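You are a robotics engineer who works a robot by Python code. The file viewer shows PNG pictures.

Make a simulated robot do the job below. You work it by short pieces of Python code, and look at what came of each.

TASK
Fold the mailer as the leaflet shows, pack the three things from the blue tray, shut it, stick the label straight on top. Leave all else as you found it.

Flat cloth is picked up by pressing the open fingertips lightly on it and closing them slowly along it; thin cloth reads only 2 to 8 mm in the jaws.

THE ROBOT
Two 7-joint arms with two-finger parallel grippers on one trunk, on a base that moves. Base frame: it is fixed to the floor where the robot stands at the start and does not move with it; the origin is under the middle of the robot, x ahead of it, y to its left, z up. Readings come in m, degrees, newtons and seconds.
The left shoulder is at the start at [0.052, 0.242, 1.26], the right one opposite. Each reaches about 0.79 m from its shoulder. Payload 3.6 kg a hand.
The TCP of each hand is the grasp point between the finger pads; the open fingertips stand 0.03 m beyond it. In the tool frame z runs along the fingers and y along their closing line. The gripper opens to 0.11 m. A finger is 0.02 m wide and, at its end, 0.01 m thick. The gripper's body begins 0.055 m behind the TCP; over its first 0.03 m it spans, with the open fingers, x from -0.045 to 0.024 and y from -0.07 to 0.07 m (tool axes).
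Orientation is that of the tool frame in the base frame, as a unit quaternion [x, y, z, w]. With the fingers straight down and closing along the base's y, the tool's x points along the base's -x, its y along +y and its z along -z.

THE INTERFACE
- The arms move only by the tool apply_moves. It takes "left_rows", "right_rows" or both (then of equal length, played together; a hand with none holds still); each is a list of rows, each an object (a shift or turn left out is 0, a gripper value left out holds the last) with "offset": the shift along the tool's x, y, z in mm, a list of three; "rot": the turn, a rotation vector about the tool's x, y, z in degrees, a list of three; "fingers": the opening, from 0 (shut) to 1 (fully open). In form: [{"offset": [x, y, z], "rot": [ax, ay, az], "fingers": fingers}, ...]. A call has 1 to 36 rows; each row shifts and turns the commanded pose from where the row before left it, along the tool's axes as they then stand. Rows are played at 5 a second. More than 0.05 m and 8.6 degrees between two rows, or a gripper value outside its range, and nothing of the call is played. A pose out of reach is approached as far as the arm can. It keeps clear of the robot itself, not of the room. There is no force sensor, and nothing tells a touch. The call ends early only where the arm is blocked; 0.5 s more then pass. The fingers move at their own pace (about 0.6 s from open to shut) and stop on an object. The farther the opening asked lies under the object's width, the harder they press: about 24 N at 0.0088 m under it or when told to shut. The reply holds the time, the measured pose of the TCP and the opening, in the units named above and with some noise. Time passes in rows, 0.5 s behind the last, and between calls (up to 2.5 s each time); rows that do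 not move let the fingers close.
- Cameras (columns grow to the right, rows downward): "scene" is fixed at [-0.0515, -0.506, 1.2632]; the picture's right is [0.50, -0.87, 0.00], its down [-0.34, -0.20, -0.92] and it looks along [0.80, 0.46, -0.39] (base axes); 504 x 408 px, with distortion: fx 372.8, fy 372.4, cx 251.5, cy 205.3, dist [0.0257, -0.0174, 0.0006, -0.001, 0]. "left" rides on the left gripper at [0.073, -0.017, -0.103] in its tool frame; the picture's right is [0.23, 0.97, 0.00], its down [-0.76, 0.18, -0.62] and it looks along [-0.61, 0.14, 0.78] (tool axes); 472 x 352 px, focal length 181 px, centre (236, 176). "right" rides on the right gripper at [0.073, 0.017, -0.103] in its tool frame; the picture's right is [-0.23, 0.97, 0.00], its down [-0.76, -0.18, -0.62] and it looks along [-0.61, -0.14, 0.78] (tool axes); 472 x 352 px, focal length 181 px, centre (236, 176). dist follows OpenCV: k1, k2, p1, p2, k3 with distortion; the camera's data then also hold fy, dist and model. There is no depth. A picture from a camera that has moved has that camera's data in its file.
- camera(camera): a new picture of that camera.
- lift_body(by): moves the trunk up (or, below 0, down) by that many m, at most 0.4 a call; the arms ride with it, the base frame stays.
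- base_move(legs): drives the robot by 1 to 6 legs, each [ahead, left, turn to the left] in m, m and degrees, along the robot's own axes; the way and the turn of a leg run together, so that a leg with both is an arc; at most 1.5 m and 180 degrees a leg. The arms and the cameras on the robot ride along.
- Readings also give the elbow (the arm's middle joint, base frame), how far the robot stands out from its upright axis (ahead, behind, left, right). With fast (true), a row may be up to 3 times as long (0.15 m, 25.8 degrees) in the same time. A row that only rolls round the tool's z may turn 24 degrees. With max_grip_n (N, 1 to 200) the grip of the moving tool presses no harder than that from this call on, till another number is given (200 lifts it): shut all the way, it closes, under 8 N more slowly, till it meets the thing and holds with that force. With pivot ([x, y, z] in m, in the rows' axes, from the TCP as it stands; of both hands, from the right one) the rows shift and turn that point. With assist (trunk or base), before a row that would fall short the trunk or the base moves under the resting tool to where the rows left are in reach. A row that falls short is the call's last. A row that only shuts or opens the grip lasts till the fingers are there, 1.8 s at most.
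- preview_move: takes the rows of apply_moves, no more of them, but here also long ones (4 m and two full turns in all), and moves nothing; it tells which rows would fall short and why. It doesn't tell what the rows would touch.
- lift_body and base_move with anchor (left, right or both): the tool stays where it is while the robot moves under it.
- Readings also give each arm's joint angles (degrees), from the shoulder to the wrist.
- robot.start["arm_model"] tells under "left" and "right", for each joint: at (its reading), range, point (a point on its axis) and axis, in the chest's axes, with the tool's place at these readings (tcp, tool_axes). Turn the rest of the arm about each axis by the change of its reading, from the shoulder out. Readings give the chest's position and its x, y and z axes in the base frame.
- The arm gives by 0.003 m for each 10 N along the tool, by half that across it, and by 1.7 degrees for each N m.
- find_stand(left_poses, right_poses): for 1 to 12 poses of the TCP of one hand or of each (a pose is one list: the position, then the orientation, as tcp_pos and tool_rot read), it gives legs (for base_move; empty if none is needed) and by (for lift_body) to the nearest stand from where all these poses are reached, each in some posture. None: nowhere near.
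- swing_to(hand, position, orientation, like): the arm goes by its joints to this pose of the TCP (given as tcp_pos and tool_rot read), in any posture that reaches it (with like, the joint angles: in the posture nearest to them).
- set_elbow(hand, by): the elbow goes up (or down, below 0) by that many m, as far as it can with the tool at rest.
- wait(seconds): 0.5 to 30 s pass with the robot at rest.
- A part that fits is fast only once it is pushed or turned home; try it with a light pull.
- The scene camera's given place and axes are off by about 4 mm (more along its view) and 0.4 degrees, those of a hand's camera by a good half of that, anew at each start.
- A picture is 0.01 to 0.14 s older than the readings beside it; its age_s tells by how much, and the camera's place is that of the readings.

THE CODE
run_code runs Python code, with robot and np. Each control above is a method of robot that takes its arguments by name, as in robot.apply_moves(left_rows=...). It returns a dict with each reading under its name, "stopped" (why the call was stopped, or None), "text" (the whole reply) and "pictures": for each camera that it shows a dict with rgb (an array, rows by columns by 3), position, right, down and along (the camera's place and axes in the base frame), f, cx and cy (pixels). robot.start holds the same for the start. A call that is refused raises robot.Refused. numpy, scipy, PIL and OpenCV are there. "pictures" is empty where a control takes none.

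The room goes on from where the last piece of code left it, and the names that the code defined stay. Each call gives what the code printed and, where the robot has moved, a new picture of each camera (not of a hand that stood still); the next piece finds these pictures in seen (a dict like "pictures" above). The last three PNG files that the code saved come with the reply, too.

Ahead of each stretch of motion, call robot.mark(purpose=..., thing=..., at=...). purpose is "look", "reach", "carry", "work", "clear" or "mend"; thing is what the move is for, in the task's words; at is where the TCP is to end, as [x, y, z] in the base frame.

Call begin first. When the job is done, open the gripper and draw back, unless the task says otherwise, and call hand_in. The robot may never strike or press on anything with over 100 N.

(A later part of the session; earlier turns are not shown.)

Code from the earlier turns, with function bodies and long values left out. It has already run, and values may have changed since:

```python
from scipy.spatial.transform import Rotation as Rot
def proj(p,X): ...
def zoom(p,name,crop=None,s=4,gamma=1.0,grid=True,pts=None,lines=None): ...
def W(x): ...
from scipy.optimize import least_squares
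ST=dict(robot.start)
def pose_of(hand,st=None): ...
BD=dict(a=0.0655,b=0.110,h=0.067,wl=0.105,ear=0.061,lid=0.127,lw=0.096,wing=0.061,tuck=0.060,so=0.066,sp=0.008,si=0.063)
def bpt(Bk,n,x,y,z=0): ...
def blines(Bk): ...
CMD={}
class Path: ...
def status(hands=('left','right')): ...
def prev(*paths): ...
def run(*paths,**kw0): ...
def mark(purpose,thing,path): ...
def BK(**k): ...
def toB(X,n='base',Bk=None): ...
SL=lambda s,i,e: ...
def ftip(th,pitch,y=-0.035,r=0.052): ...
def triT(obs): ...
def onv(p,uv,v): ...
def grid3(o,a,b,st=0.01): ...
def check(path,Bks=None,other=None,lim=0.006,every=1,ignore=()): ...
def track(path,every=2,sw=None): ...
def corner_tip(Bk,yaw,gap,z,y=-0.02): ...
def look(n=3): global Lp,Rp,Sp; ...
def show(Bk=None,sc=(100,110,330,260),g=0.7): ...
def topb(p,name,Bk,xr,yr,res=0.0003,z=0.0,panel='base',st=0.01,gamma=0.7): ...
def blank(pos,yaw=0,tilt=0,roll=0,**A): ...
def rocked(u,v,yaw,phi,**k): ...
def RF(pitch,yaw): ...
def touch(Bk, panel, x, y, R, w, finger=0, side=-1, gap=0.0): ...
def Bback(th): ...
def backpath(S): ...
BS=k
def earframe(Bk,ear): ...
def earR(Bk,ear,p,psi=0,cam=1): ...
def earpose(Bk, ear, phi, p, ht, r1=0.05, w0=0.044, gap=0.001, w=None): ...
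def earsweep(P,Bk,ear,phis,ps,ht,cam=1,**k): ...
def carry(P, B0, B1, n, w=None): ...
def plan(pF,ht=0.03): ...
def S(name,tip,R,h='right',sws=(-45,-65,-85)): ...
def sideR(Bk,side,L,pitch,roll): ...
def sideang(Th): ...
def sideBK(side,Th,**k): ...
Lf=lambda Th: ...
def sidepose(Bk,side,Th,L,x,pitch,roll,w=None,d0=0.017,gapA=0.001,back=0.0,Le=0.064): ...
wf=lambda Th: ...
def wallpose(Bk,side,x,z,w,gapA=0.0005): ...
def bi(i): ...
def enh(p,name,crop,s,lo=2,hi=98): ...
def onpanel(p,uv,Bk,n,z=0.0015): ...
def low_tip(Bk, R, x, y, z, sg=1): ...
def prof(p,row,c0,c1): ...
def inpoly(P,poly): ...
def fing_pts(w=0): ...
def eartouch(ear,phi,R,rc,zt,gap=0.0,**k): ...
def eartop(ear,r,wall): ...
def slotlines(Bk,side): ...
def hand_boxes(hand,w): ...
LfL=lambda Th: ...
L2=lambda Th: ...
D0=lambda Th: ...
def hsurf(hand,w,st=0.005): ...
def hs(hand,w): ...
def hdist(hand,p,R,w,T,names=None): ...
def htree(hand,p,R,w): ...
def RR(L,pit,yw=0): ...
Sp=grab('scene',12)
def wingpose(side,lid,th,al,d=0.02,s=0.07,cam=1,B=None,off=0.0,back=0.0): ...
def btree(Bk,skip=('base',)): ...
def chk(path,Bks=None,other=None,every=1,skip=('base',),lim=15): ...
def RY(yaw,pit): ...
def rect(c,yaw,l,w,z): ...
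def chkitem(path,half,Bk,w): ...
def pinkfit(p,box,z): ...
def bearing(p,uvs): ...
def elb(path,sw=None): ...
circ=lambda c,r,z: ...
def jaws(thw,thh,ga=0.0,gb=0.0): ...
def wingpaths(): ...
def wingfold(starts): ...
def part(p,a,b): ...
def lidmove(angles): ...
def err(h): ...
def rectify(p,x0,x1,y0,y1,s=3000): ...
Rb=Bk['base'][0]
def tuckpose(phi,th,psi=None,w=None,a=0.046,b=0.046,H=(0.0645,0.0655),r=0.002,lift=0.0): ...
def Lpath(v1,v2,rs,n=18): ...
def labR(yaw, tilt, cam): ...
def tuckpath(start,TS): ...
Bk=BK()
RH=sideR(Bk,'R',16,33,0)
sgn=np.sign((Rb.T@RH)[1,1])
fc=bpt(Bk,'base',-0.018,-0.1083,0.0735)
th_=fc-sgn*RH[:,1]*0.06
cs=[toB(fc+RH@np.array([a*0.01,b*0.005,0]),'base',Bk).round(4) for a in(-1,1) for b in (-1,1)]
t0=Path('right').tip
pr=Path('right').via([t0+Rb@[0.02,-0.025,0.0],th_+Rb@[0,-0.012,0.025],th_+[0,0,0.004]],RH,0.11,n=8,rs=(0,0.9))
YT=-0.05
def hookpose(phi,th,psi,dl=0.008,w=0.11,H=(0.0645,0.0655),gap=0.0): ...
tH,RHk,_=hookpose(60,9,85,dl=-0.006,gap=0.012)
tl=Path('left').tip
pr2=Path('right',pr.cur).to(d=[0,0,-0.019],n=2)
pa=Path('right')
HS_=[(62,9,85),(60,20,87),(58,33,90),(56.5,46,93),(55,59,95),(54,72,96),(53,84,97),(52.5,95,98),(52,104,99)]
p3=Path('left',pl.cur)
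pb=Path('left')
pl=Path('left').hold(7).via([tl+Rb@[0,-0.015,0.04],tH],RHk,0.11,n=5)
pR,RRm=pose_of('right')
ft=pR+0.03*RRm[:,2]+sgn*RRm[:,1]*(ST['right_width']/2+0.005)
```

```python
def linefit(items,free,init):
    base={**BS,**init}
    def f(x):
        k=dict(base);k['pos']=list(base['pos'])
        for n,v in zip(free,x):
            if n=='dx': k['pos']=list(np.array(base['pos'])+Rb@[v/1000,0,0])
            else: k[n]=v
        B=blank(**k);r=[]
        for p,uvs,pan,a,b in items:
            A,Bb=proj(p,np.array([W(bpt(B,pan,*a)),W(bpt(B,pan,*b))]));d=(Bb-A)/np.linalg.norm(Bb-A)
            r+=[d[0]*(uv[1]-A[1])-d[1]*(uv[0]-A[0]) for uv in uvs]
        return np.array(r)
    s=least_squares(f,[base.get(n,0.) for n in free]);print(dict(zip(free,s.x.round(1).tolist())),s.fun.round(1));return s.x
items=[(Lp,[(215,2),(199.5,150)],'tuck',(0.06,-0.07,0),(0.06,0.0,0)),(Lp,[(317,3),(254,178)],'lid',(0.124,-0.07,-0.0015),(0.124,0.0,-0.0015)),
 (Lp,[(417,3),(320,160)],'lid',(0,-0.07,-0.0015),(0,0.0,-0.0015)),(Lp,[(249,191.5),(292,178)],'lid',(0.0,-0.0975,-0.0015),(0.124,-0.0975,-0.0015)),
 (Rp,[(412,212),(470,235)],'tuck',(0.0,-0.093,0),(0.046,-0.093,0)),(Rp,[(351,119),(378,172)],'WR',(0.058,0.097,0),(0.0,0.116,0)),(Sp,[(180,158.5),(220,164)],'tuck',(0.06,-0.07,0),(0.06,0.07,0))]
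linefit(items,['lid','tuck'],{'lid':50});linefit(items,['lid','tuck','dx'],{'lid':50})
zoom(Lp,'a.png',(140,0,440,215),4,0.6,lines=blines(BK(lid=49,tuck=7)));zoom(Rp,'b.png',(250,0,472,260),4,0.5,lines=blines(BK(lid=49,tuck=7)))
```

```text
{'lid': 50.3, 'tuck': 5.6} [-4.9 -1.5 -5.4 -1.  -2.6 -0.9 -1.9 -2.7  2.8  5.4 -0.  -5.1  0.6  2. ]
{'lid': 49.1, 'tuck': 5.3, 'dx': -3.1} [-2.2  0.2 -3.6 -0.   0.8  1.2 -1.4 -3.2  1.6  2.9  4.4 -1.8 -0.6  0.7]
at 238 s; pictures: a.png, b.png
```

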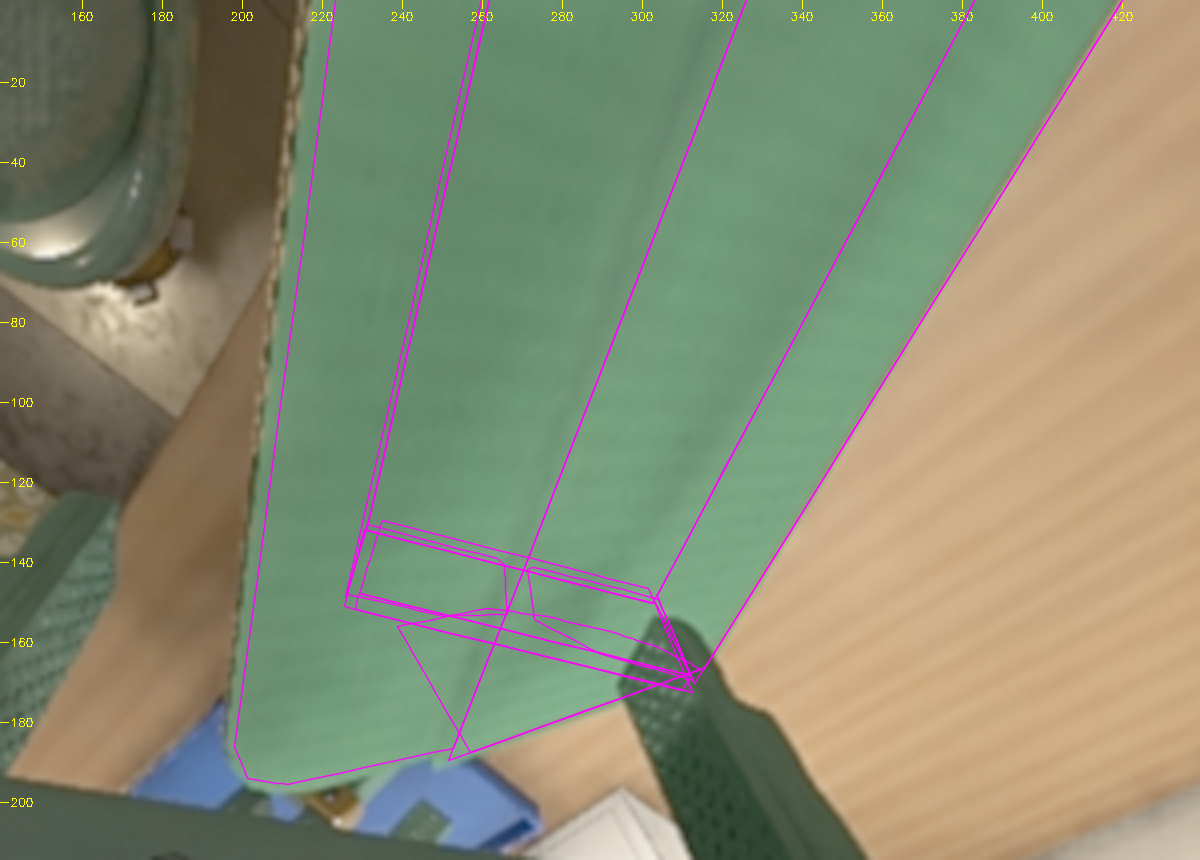

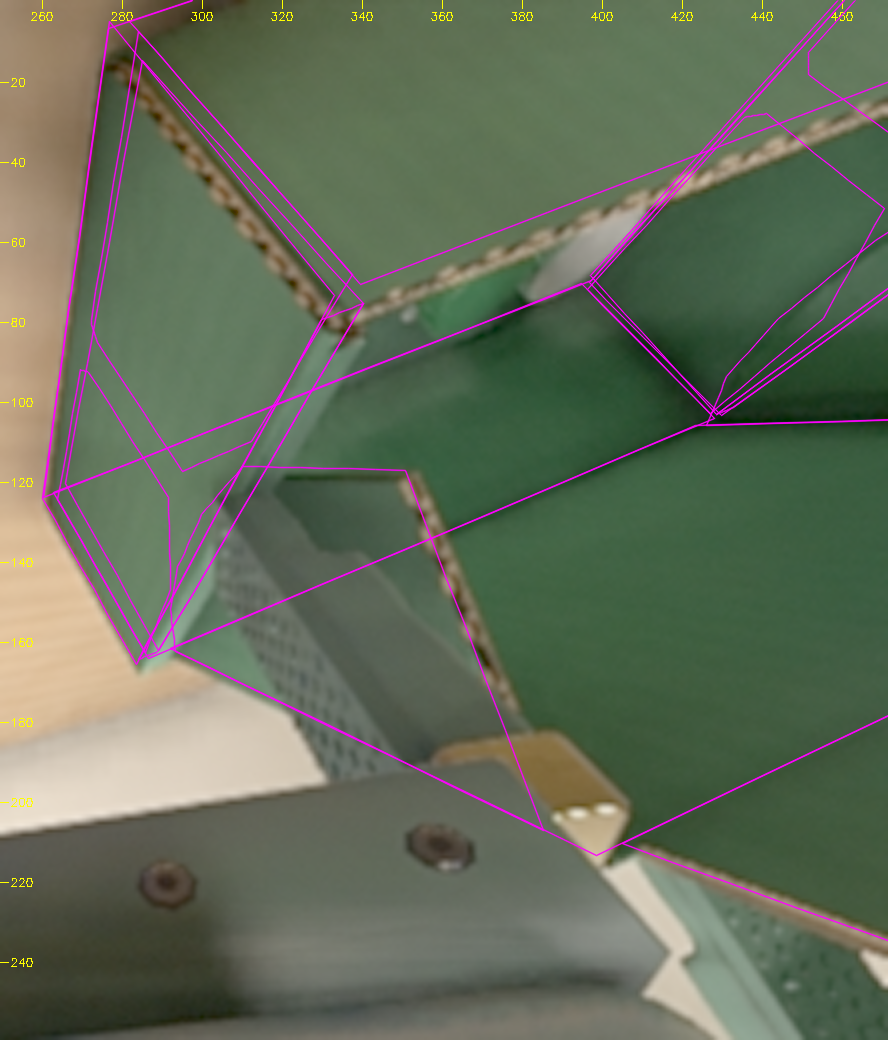

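```python
BS.update(lid=50,tuck=6);Bk=BK()
def hook2(phi,th,psi,lean,hx,dl=0.011,gap=0.0,w=0.11,Ll=0.126):
    f,t=np.radians(phi),np.radians(phi+th);E=np.array([0.0645+hx,0.0655])+Ll*np.array([-np.sin(f),np.cos(f)])+0.06*np.array([-np.sin(t),np.cos(t)])+0.001*np.array([np.cos(t),np.sin(t)])
    ps=np.radians(psi);h=np.array([np.cos(ps),0,np.sin(ps)]);j=np.array([np.sin(ps),0,-np.cos(ps)]);l=np.radians(lean)
    up=h*np.cos(l)+np.array([0,1.0,0])*np.sin(l);x=np.array([0,1.0,0])*np.cos(l)-h*np.sin(l);z=-up
    c=np.array([E[0],YT,E[1]])+(w/2-gap)*j-dl*up
    return bpt(Bk,'base',*c),Rb@np.stack([x,np.cross(z,x),z],1),w
HK=[(50,6,79,6,0,0.014,0.02),(50,6,74,12,0,0.012,0.012),(50,6,69,18,0,0.011,0.005),(50,6,68,19,0,0.011,-0.002),(49,19,68,19,0.004),(48,31,72,17,0.007),(48,43,78,14,0.008),(48,55,84,11,0.008),(48.5,67,89,8,0.008),(49,78,93,5,0.008),(50,88,96,3,0.008),(50.5,97,98,1,0.008),(51,104,100,0,0.008)]
p3=Path('left')
for a in HK: p3.to(*hook2(*a),n=1)
Bf=lambda i:BK(lid=HK[i][0]+np.degrees(HK[i][4]/0.0655),tuck=HK[i][1],B=90-np.degrees(HK[i][4]/0.0655))
chk(p3,Bf,Path('right'),skip=('base','tuck'),lim=20);track(p3,every=1);prev(p3)
print([round(np.degrees(np.linalg.norm(Rot.from_matrix(a[1].T@b[1]).as_rotvec())),1) for a,b in zip([Path('left').cur]+p3.P,p3.P)])
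```

```text
left 2 ['tipp-lid 16']
  left 3 ['tipp-lid 16']
  left 4 ['tipp-lid 4']
  left 5 ['tipp-lid 3']
  left 6 ['tipp-lid 4']
  left 7 ['tipp-lid 6']
  left 8 ['tipp-lid 8']
  left 9 ['tipp-lid 10']
  left 10 ['tipp-lid 12']
  left 11 ['tipp-lid 14']
  left 12 ['tipm-F 14']
left ik err 0.000 min [  93.   -8.  -97.   44.  108. -107.   -7.] max [100.  -3. -93.  62. 154. -93.   8.] end [ 93.  -8. -97.  59. 108. -95.   8.] elbow vmax 0.478 zmin 1.175
left 13 every row is in reach
[np.float64(8.5), np.float64(7.8), np.float64(7.8), np.float64(1.4), np.float64(0.0), np.float64(4.5), np.float64(6.7), np.float64(6.7), np.float64(5.8), np.float64(5.0), np.float64(3.6), np.float64(2.8), np.float64(2.2)]
at 238 s; pictures: scene
```

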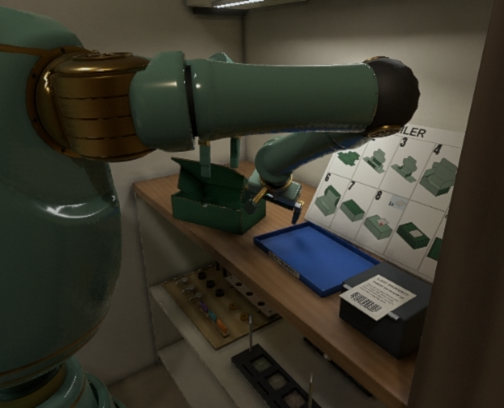

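```python
HK=[(50,6,79.3,5.7,0,0.014,0.02),(50,6,74,12,0,0.012,0.012),(50,6,70,18,0,0.011,0.005),(50,6,69,19,0,0.011,-0.002),(49,19,70,19,0.004),(48,31,74,17,0.007),(48,43,80,14,0.008),(48,55,85,11,0.008),(48.5,67,90,8,0.008),(49,78,93,5,0.008),(50,88,96,3,0.008),(50.5,97,98,1,0.008),(51,104,100,0,0.008)]
p3=Path('left')
for a in HK: p3.to(*hook2(*a),n=1)
mark('work','tuck flap of the lid',p3);run(part(p3,0,7));status(['right'])
look(3);show(Bf(6),sc=(130,100,300,245))
```

```text
left tip [0.6176 0.2762 0.9653] err mm [-5.  -1.1  4.6] rot [-0.7  0.8 -0.5] w 0.1102 q [  92   -2  -85   58  130 -102    2] elb [0.377 0.481 1.17 ] sw 87
right tip [0.6906 0.1858 0.8858] err mm [ 1.2  2.2 10.2] rot [ 2.6  0.3 -0.7] w 0.1079 q [ 102   53 -124  113   53  -39   94] elb [ 0.573 -0.175  1.2  ] sw -110
at 240 s; pictures: scene, left, a.png, b.png, c.png
```

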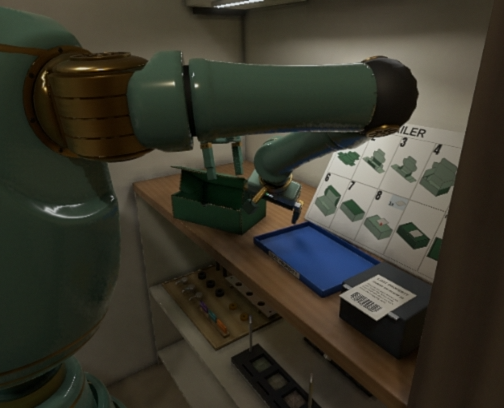

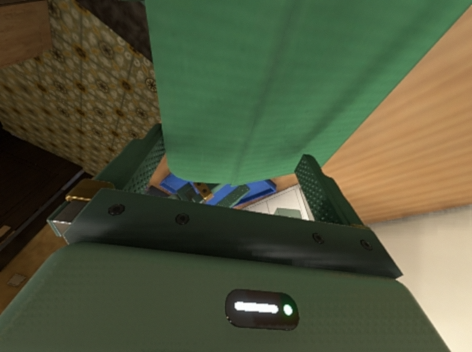

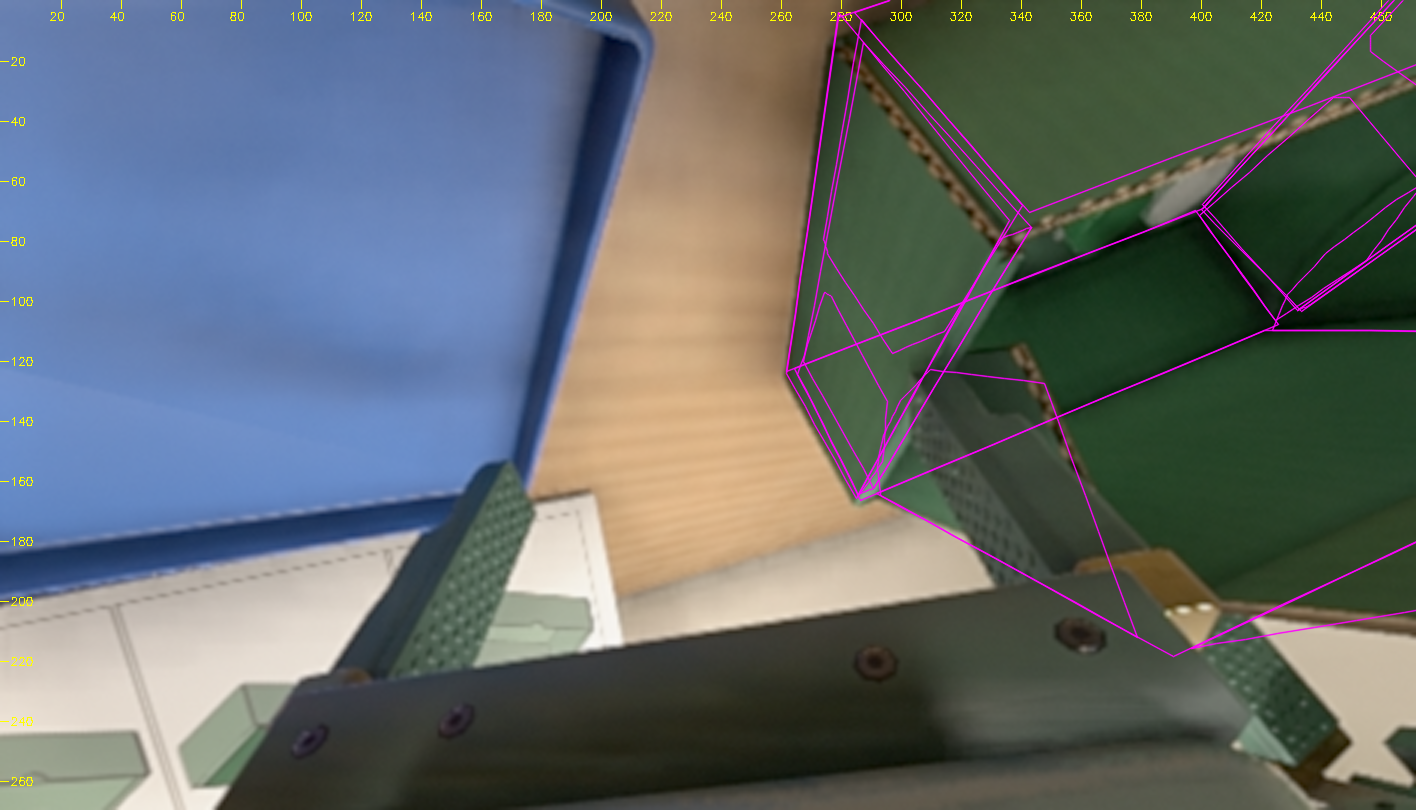

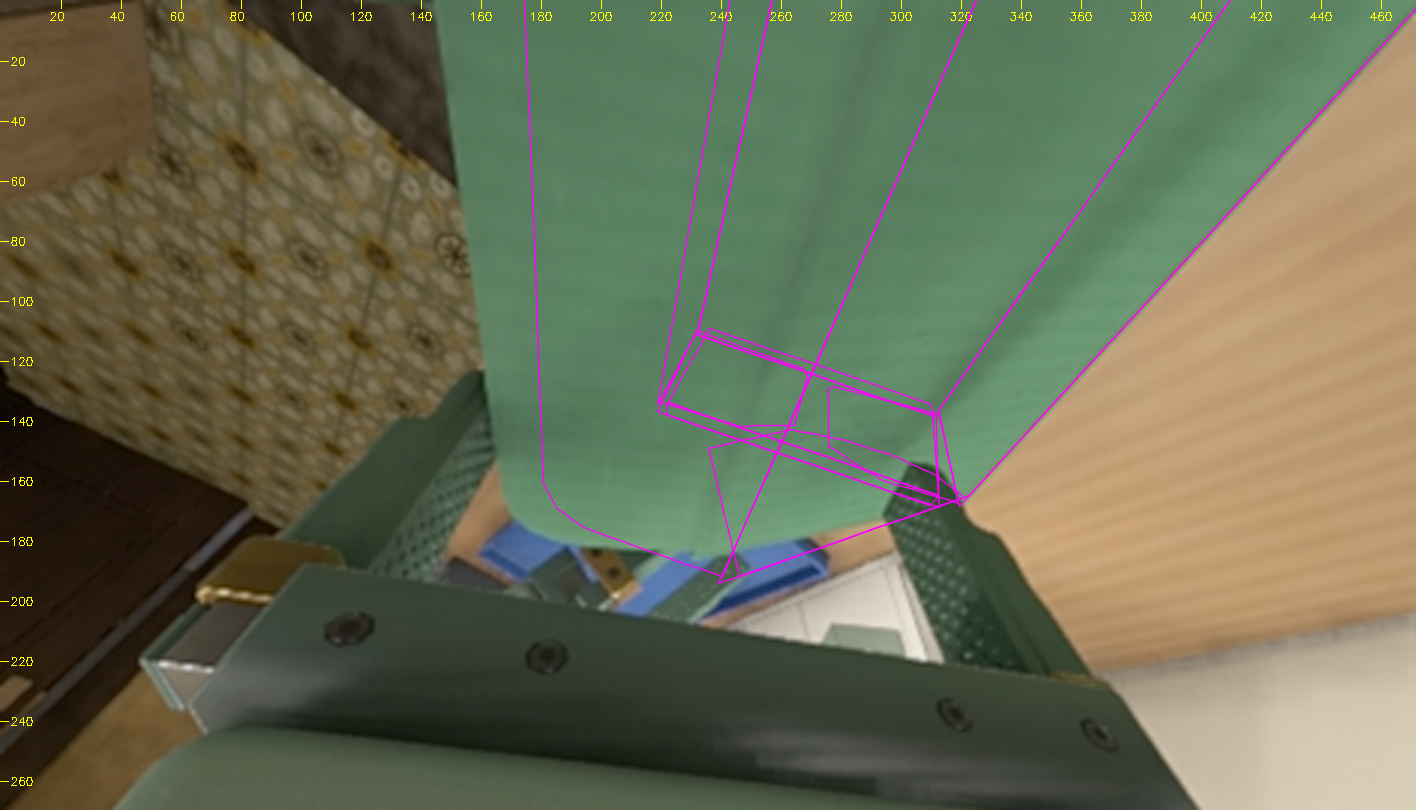

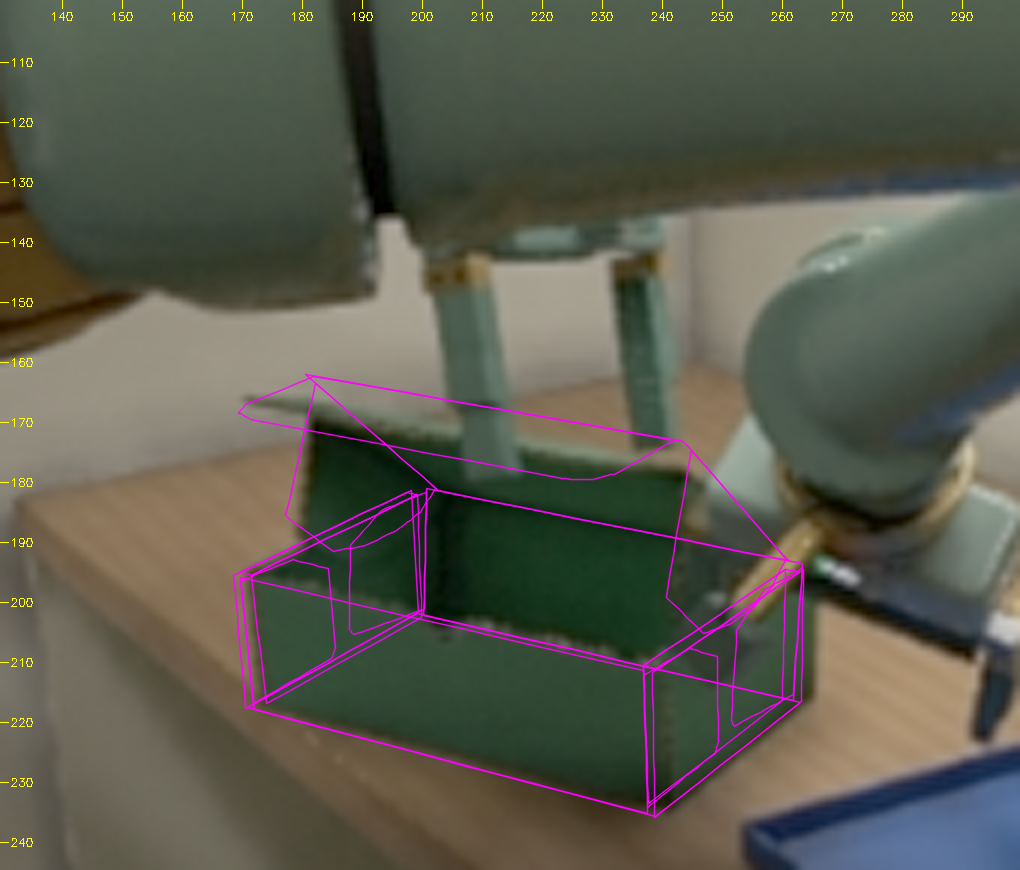

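```python
items=[(Lp,[(145.5,2),(167.5,160)],'tuck',(0.06,-0.07,-0.0015),(0.06,0.0,-0.0015)),(Lp,[(289,3),(234,178)],'lid',(0.124,-0.07,-0.0015),(0.124,0.0,-0.0015)),
 (Lp,[(470,5),(325,162)],'lid',(0,-0.07,-0.0015),(0,0.0,-0.0015)),(Lp,[(232,185.5),(292,174)],'lid',(0.0,-0.0975,-0.0015),(0.124,-0.0975,-0.0015)),
 (Rp,[(410,201),(470,208)],'tuck',(0.0,-0.093,0),(0.046,-0.093,0)),(Rp,[(339,116),(357,155)],'WR',(0.058,0.097,0),(0.0,0.116,0)),(Sp,[(180,168),(225,176)],'tuck',(0.06,-0.07,0),(0.06,0.07,0))]
BD['lid']=0.126
x=linefit(items,['lid','tuck','B'],{'lid':62,'tuck':18,'B':84})
Bq=BK(lid=x[0],tuck=x[1],B=x[2])
def force(h):
    p,R=pose_of(h);e=R.T@(p-CMD[h][0]);return (Rb.T@(R@(-e/np.array([0.00015,0.00015,0.0003])))).round(1)
print('force on box',force('left'),force('right'))
pm,Rm=pose_of('left');print('edge in tool frame',(Rm.T@(bpt(Bq,'tuck',0.06,-0.05)-pm)).round(4),hdist('left',pm,Rm,0.11,*btree(Bq,('tuck',))))
zoom(Lp,'a.png',(120,0,472,215),3.5,0.6,lines=blines(Bq));zoom(Rp,'b.png',(250,0,472,260),4,0.5,lines=blines(Bq));zoom(Sp,'c.png',(160,130,280,245),9,0.5,lines=blines(Bq))
```

```text
{'lid': 61.3, 'tuck': 14.3, 'B': 83.6} [ 3.8  2.7 -7.9 -0.9 -0.9 -0.7 -2.1 -2.4  2.7  2.3  1.7  2.2 -0.4 -0. ]
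force on box [ 31.4  -5.4 -17.8] [-22.3 -10.8 -46.9]
edge in tool frame [-0.0026 -0.0572  0.0162] (np.float64(16.1), np.str_('tipp'), np.str_('lid'))
at 240 s; pictures: a.png, b.png, c.png
```

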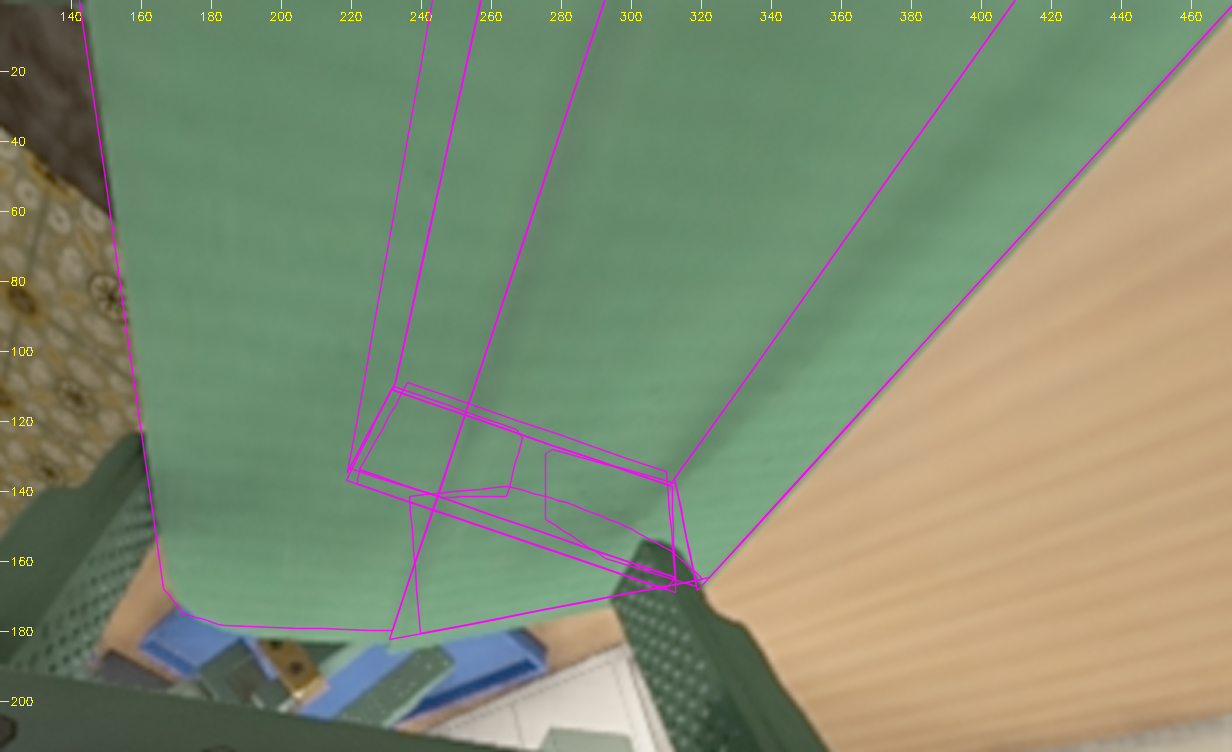

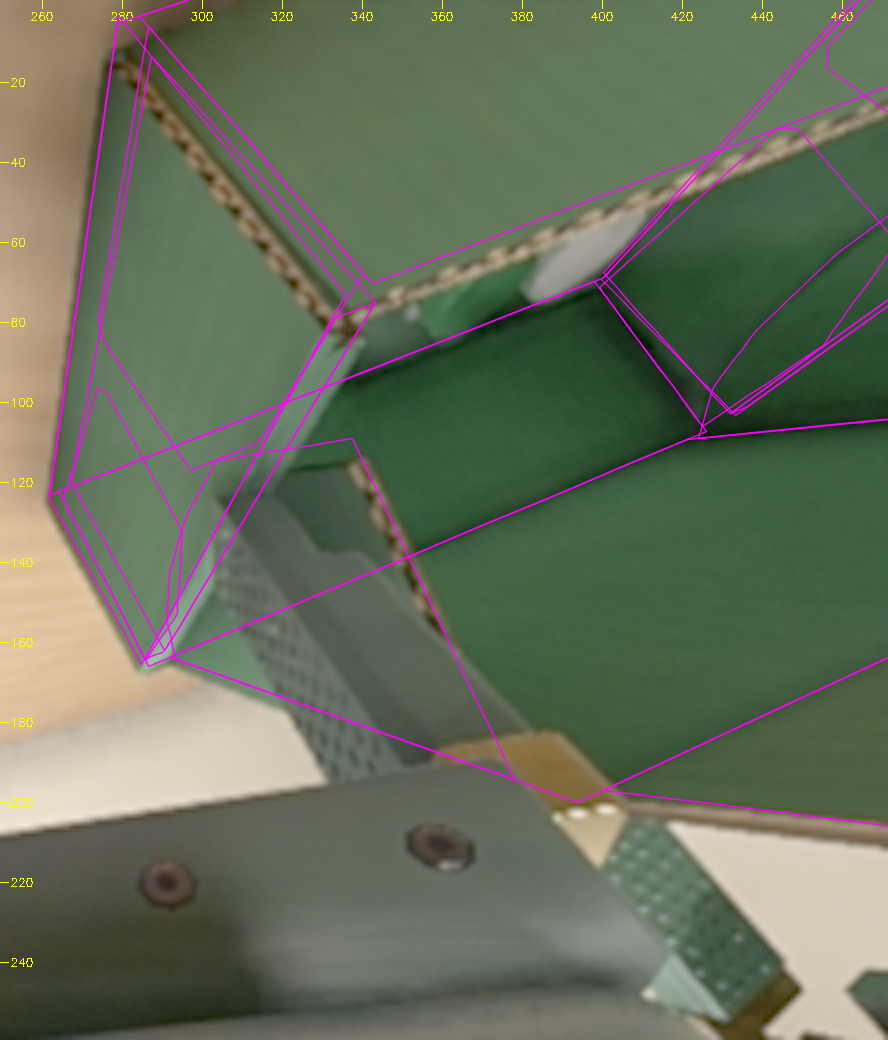

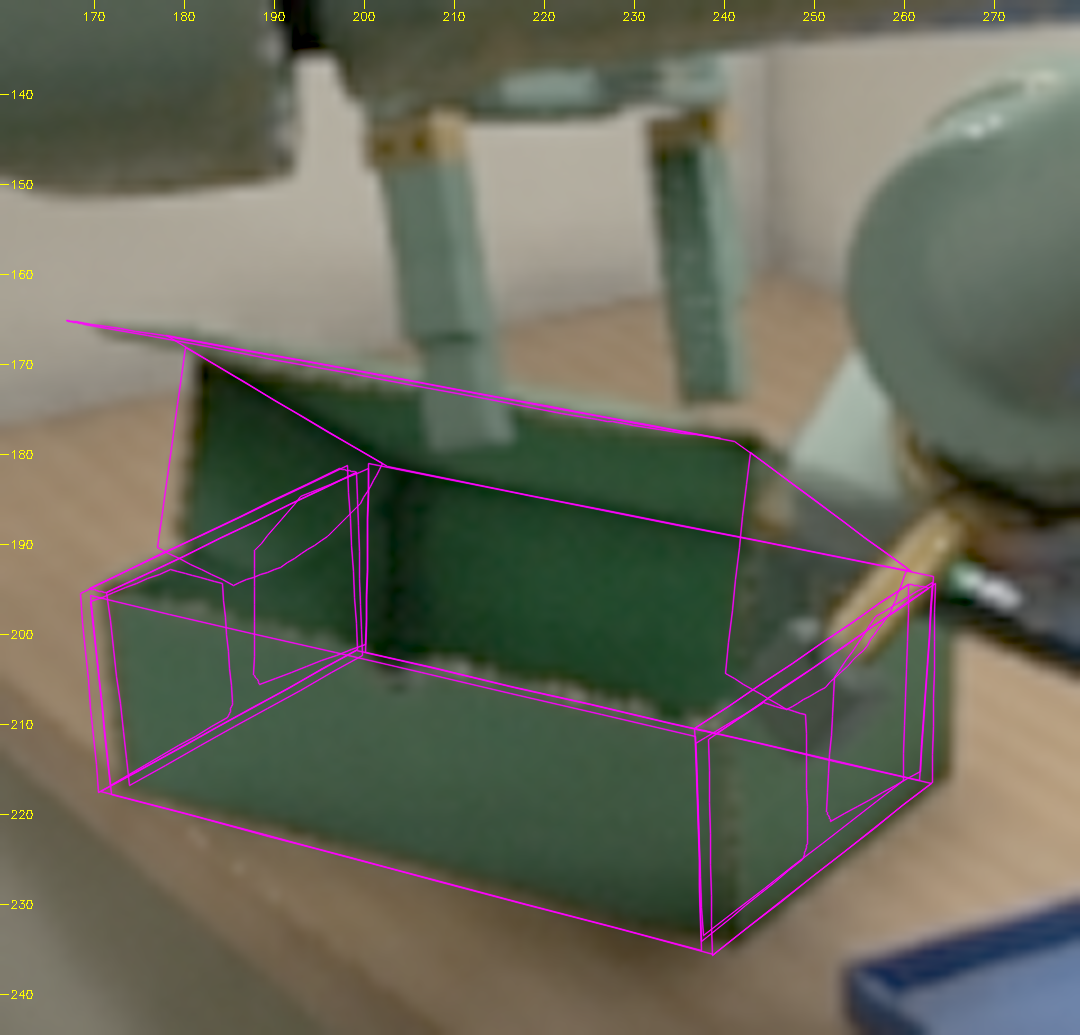

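```python
for thc in (46,49,52):
    p=Path('left').to(*hook2(48,thc,80+(thc-43)*0.3,14-(thc-43)*0.2,0.008),n=1);run(p)
    F=force('left');print(thc,F,np.linalg.norm(F).round(1))
    if np.linalg.norm(F)>47 or np.linalg.norm(F)<27: break
status(['right']);look(3);show(BK(lid=55,B=83,tuck=40),sc=(130,100,300,245))
```

```text
left tip [0.6183 0.2755 0.9627] err mm [-4.6 -2.   4.4] rot [-0.9  0.9 -0.8] w 0.1102 q [  92   -2  -85   58  129 -101    2] elb [0.377 0.48  1.17 ] sw 87
46 [ 30.8   0.3 -17.5] 35.4
left tip [0.6184 0.2763 0.9597] err mm [-4.9 -1.6  3.6] rot [-0.8  0.7 -0.6] w 0.1102 q [  92   -2  -86   59  128 -101    2] elb [0.381 0.483 1.168] sw 87
49 [ 31.6  -3.5 -14.3] 34.9
left tip [0.62   0.2778 0.9572] err mm [-3.9 -0.5  3.5] rot [-0.6  0.6 -0.6] w 0.1101 q [  92   -2  -86   59  127 -100    2] elb [0.376 0.481 1.171] sw 88
52 [ 23.2  -6.6 -12.6] 27.2
right tip [0.6912 0.1861 0.8859] err mm [ 1.8  2.5 10.3] rot [ 2.6  0.3 -0.7] w 0.1074 q [ 102   53 -123  113   53  -39   94] elb [ 0.573 -0.175  1.2  ] sw -110
at 242 s; pictures: scene, left, a.png, b.png, c.png
```

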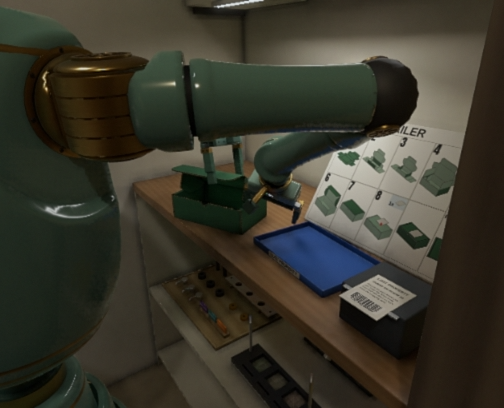

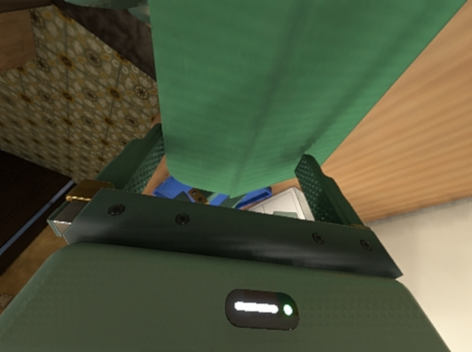

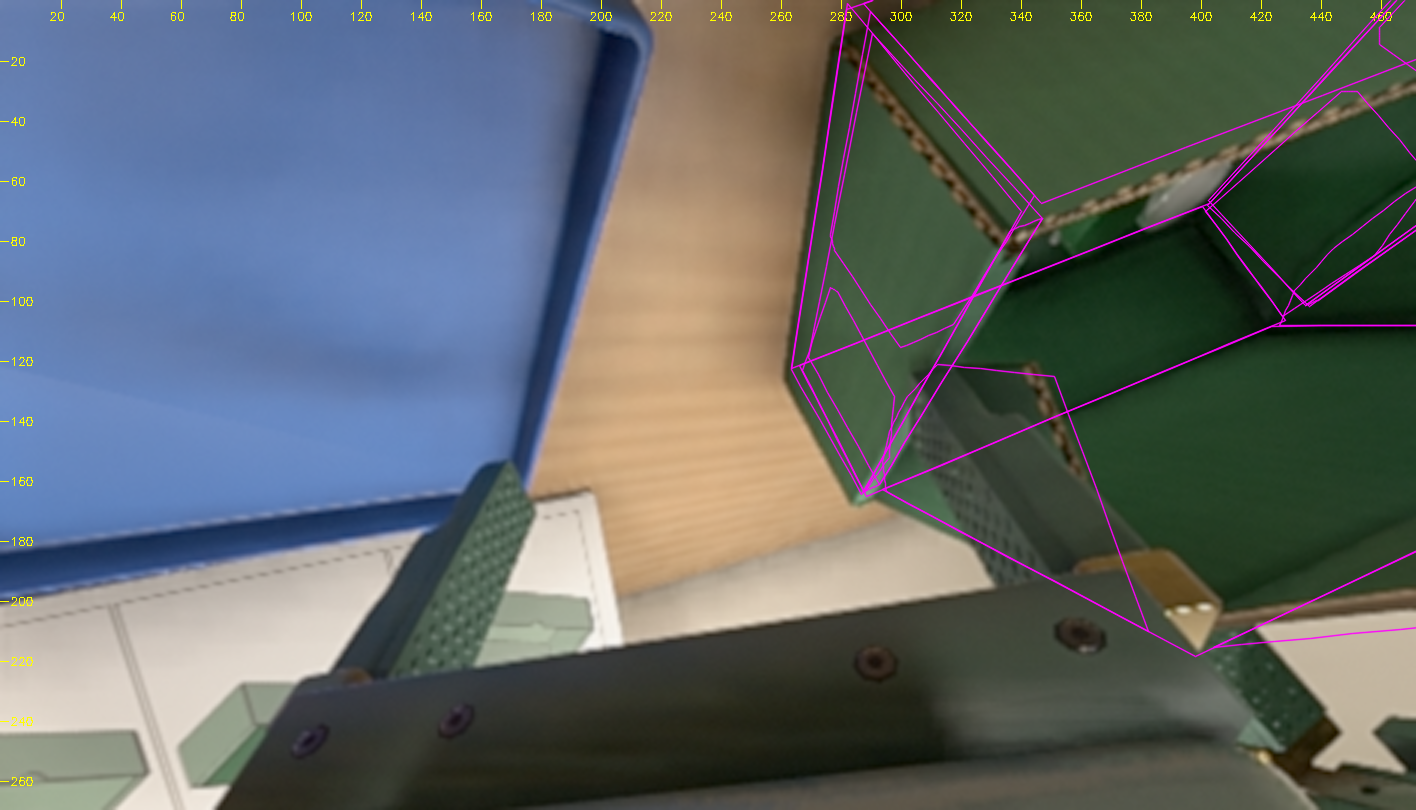

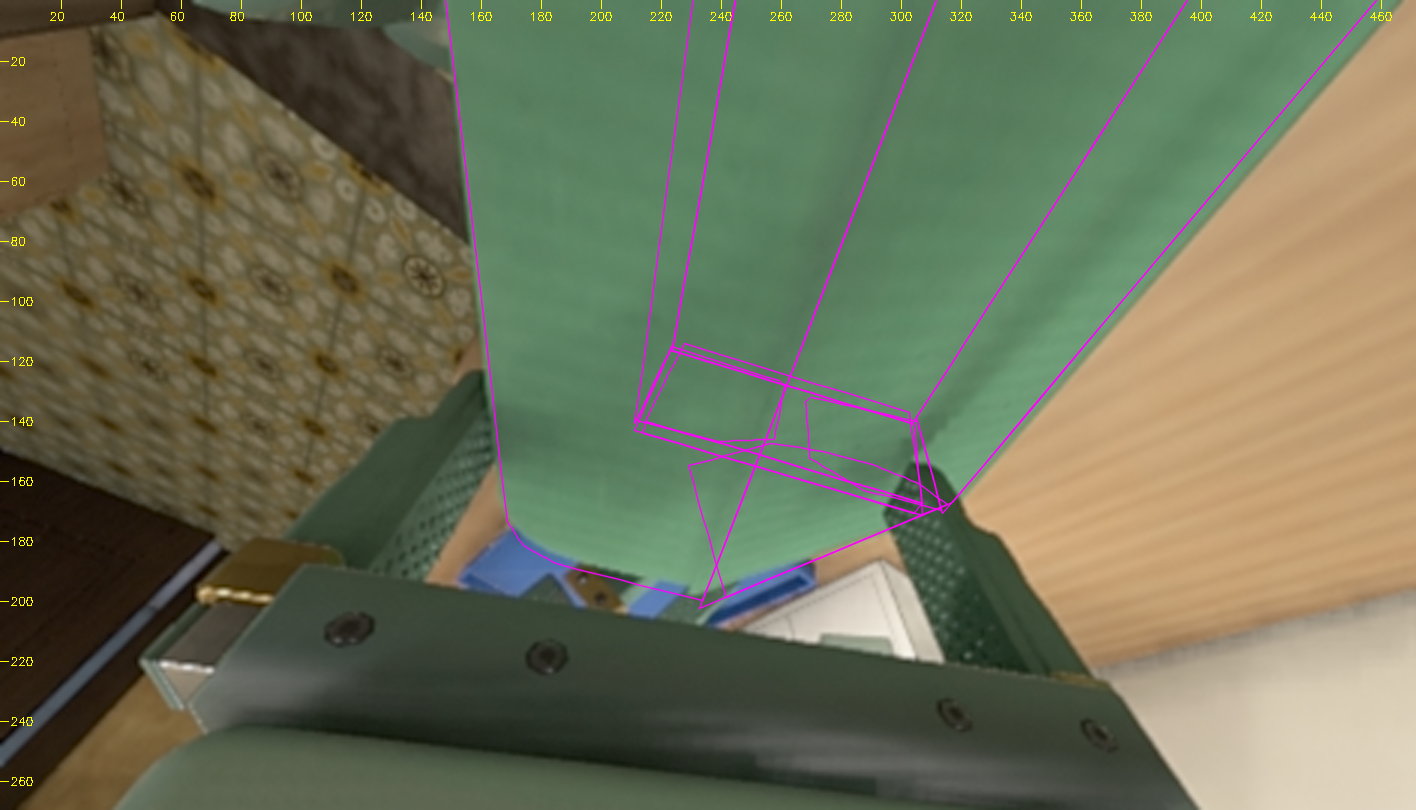

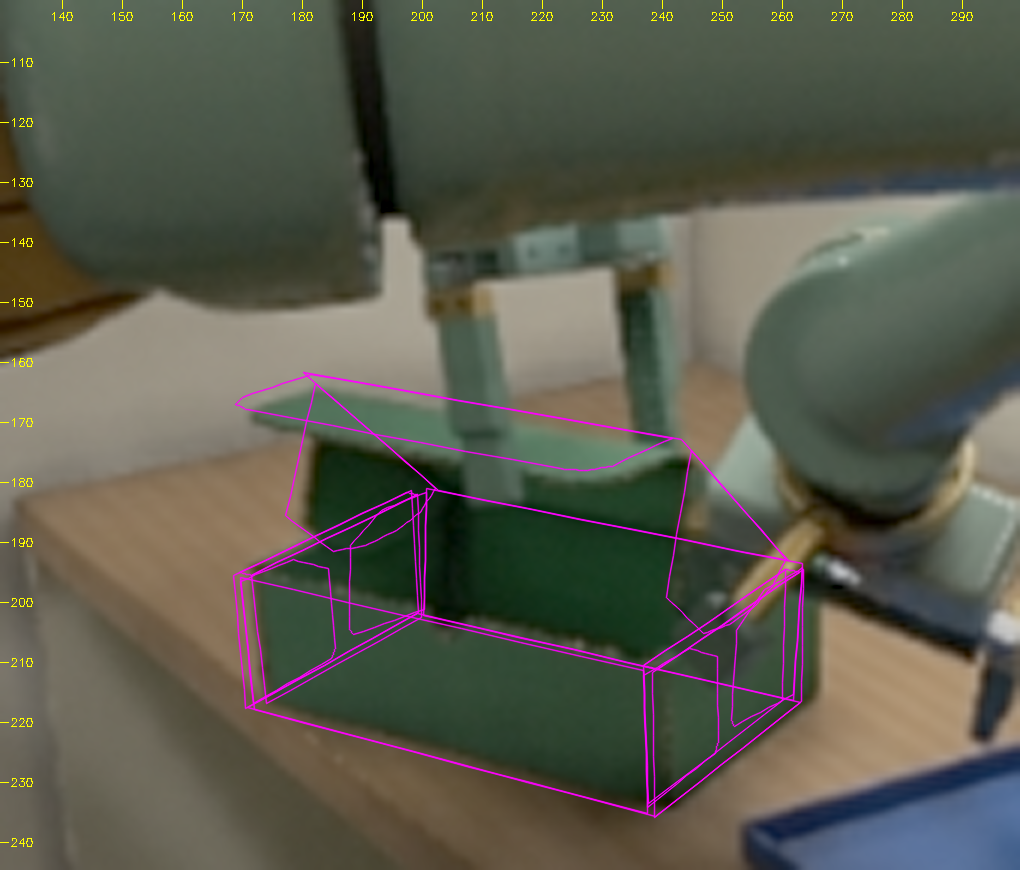

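```python
HK2=[(48,61,87,10,0.009),(48,70,91,7,0.009),(48,79,94,5,0.009),(48.5,88,97,3,0.009),(49,96,99,1,0.009),(49.5,103,100,0,0.009)]
p4=Path('left')
for a in HK2: p4.to(*hook2(*a),n=1)
Bf2=lambda i:BK(lid=HK2[i][0]+2+7.5,tuck=HK2[i][1]-4,B=82.5)
chk(p4,Bf2,Path('right'),skip=('base','tuck'),lim=14)
mark('work','tuck flap of the lid',p4);run(p4);print(force('left'));status(['right'])
look(2);show(Bf2(5),sc=(130,100,300,245))
```

```text
left 0 ['tipp-lid 10']
  left 1 ['tipp-lid 13']
left tip [0.6506 0.293  0.9256] err mm [-1.5 -1.4  1.3] rot [-0.1  0.2 -0. ] w 0.1101 q [ 93  -8 -95  59 108 -96   9] elb [0.388 0.451 1.175] sw 96
[11.5  4.1 -3.6]
right tip [0.6897 0.1854 0.8859] err mm [ 0.3  1.7 10.3] rot [ 2.6  0.4 -0.5] w 0.108 q [ 102   53 -124  114   53  -39   94] elb [ 0.573 -0.175  1.2  ] sw -110
at 244 s; pictures: scene, left, a.png, b.png, c.png
```

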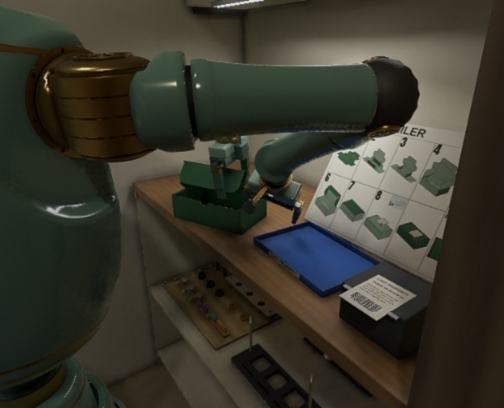

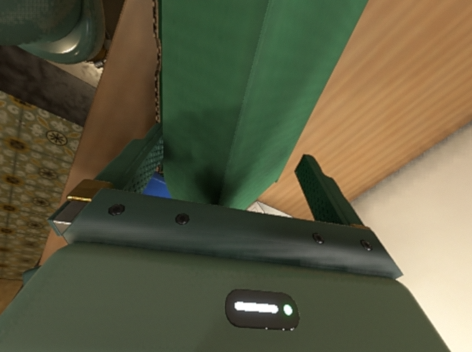

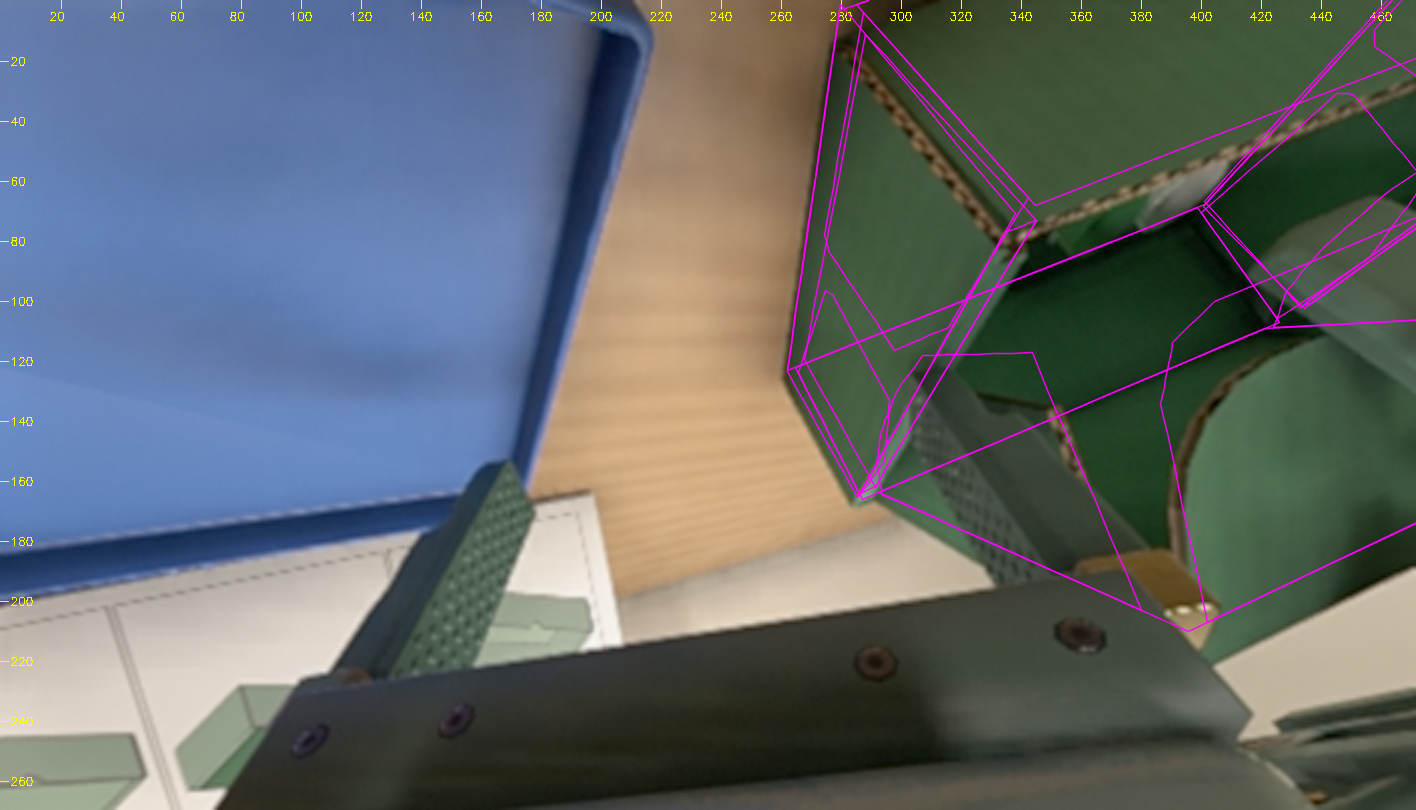

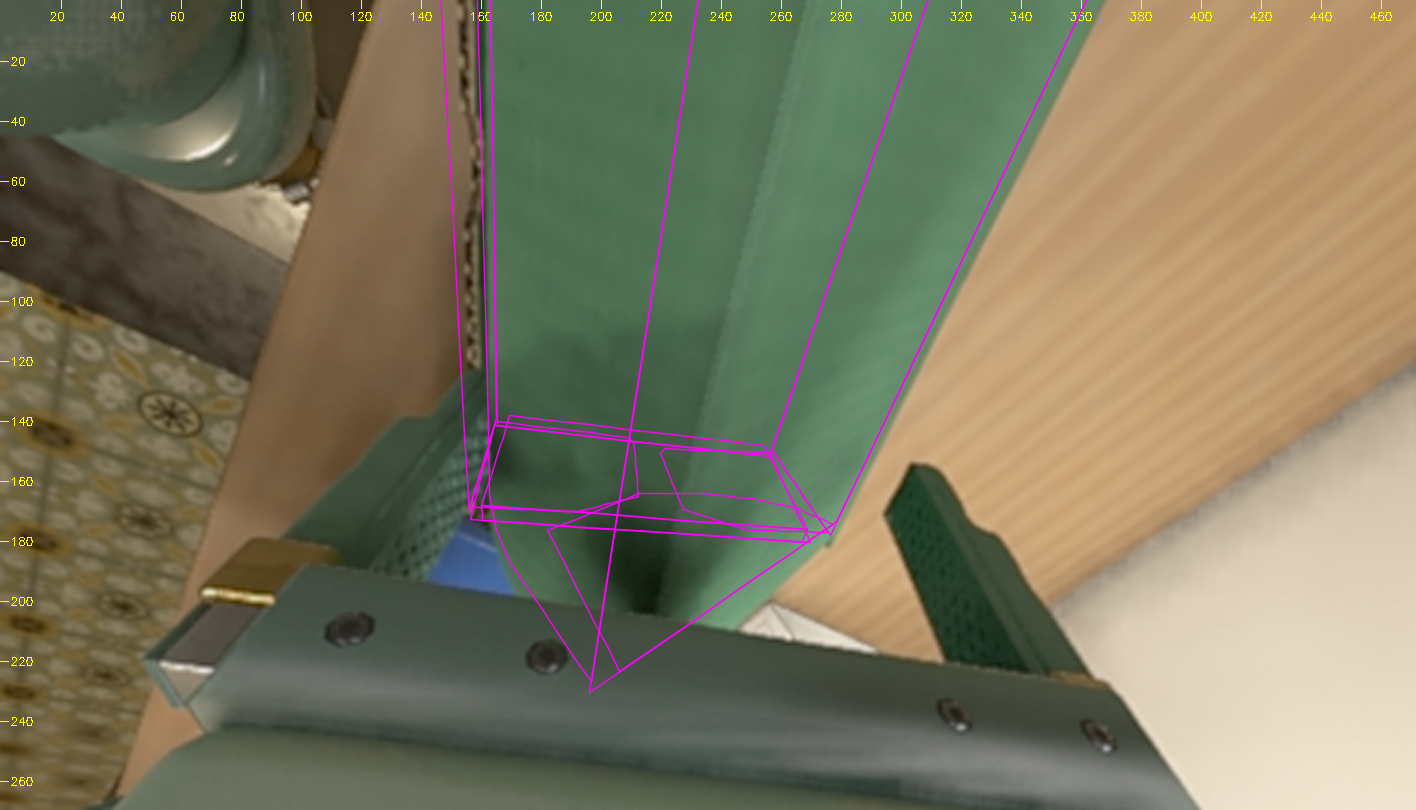

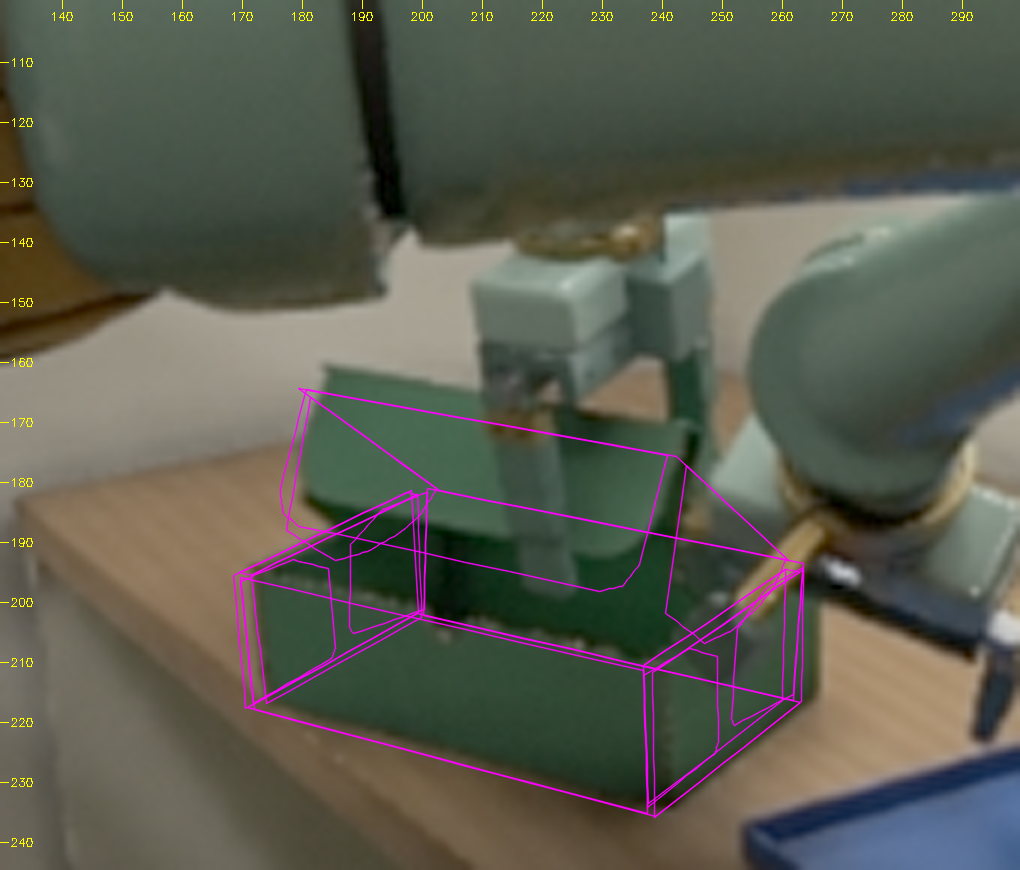

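```python
import inspect
look(1)
print(BS, BD)
```

```text
{'pos': [0.6258, 0.3372, 0.831], 'yaw': 25.6, 'F': 89, 'FR': 90, 'FL': 90, 'B': 90, 'WR': 88, 'lid': 50, 'BL': 90, 'BR': 90, 'SR': 90, 'PR': 90, 'IR': 90, 'SL': 90, 'PL': 90, 'IL': 90, 'WL': 88, 'tuck': 6} {'a': 0.0645, 'b': 0.109, 'h': 0.0655, 'wl': 0.105, 'ear': 0.0595, 'lid': 0.126, 'lw': 0.0975, 'wing': 0.058, 'tuck': 0.06, 'so': 0.0655, 'sp': 0.0068, 'si': 0.064}
at 244 s; pictures: none, as the robot has not moved
```

```python
B1=BK(B=82.5,lid=52.5,tuck=104)
show(B1)
status(); print(force('left'),force('right'))
```

```text
left tip [0.6506 0.293  0.9256] err mm [-1.5 -1.4  1.3] rot [-0.1  0.2 -0. ] w 0.1101 q [ 93  -8 -95  59 108 -96   9] elb [0.388 0.451 1.175] sw 96
right tip [0.6897 0.1854 0.8859] err mm [ 0.3  1.7 10.3] rot [ 2.6  0.4 -0.5] w 0.108 q [ 102   53 -124  114   53  -39   94] elb [ 0.573 -0.175  1.2  ] sw -110
[11.5  4.1 -3.6] [-16.8 -11.  -45.9]
at 244 s; pictures: a.png, b.png, c.png
```

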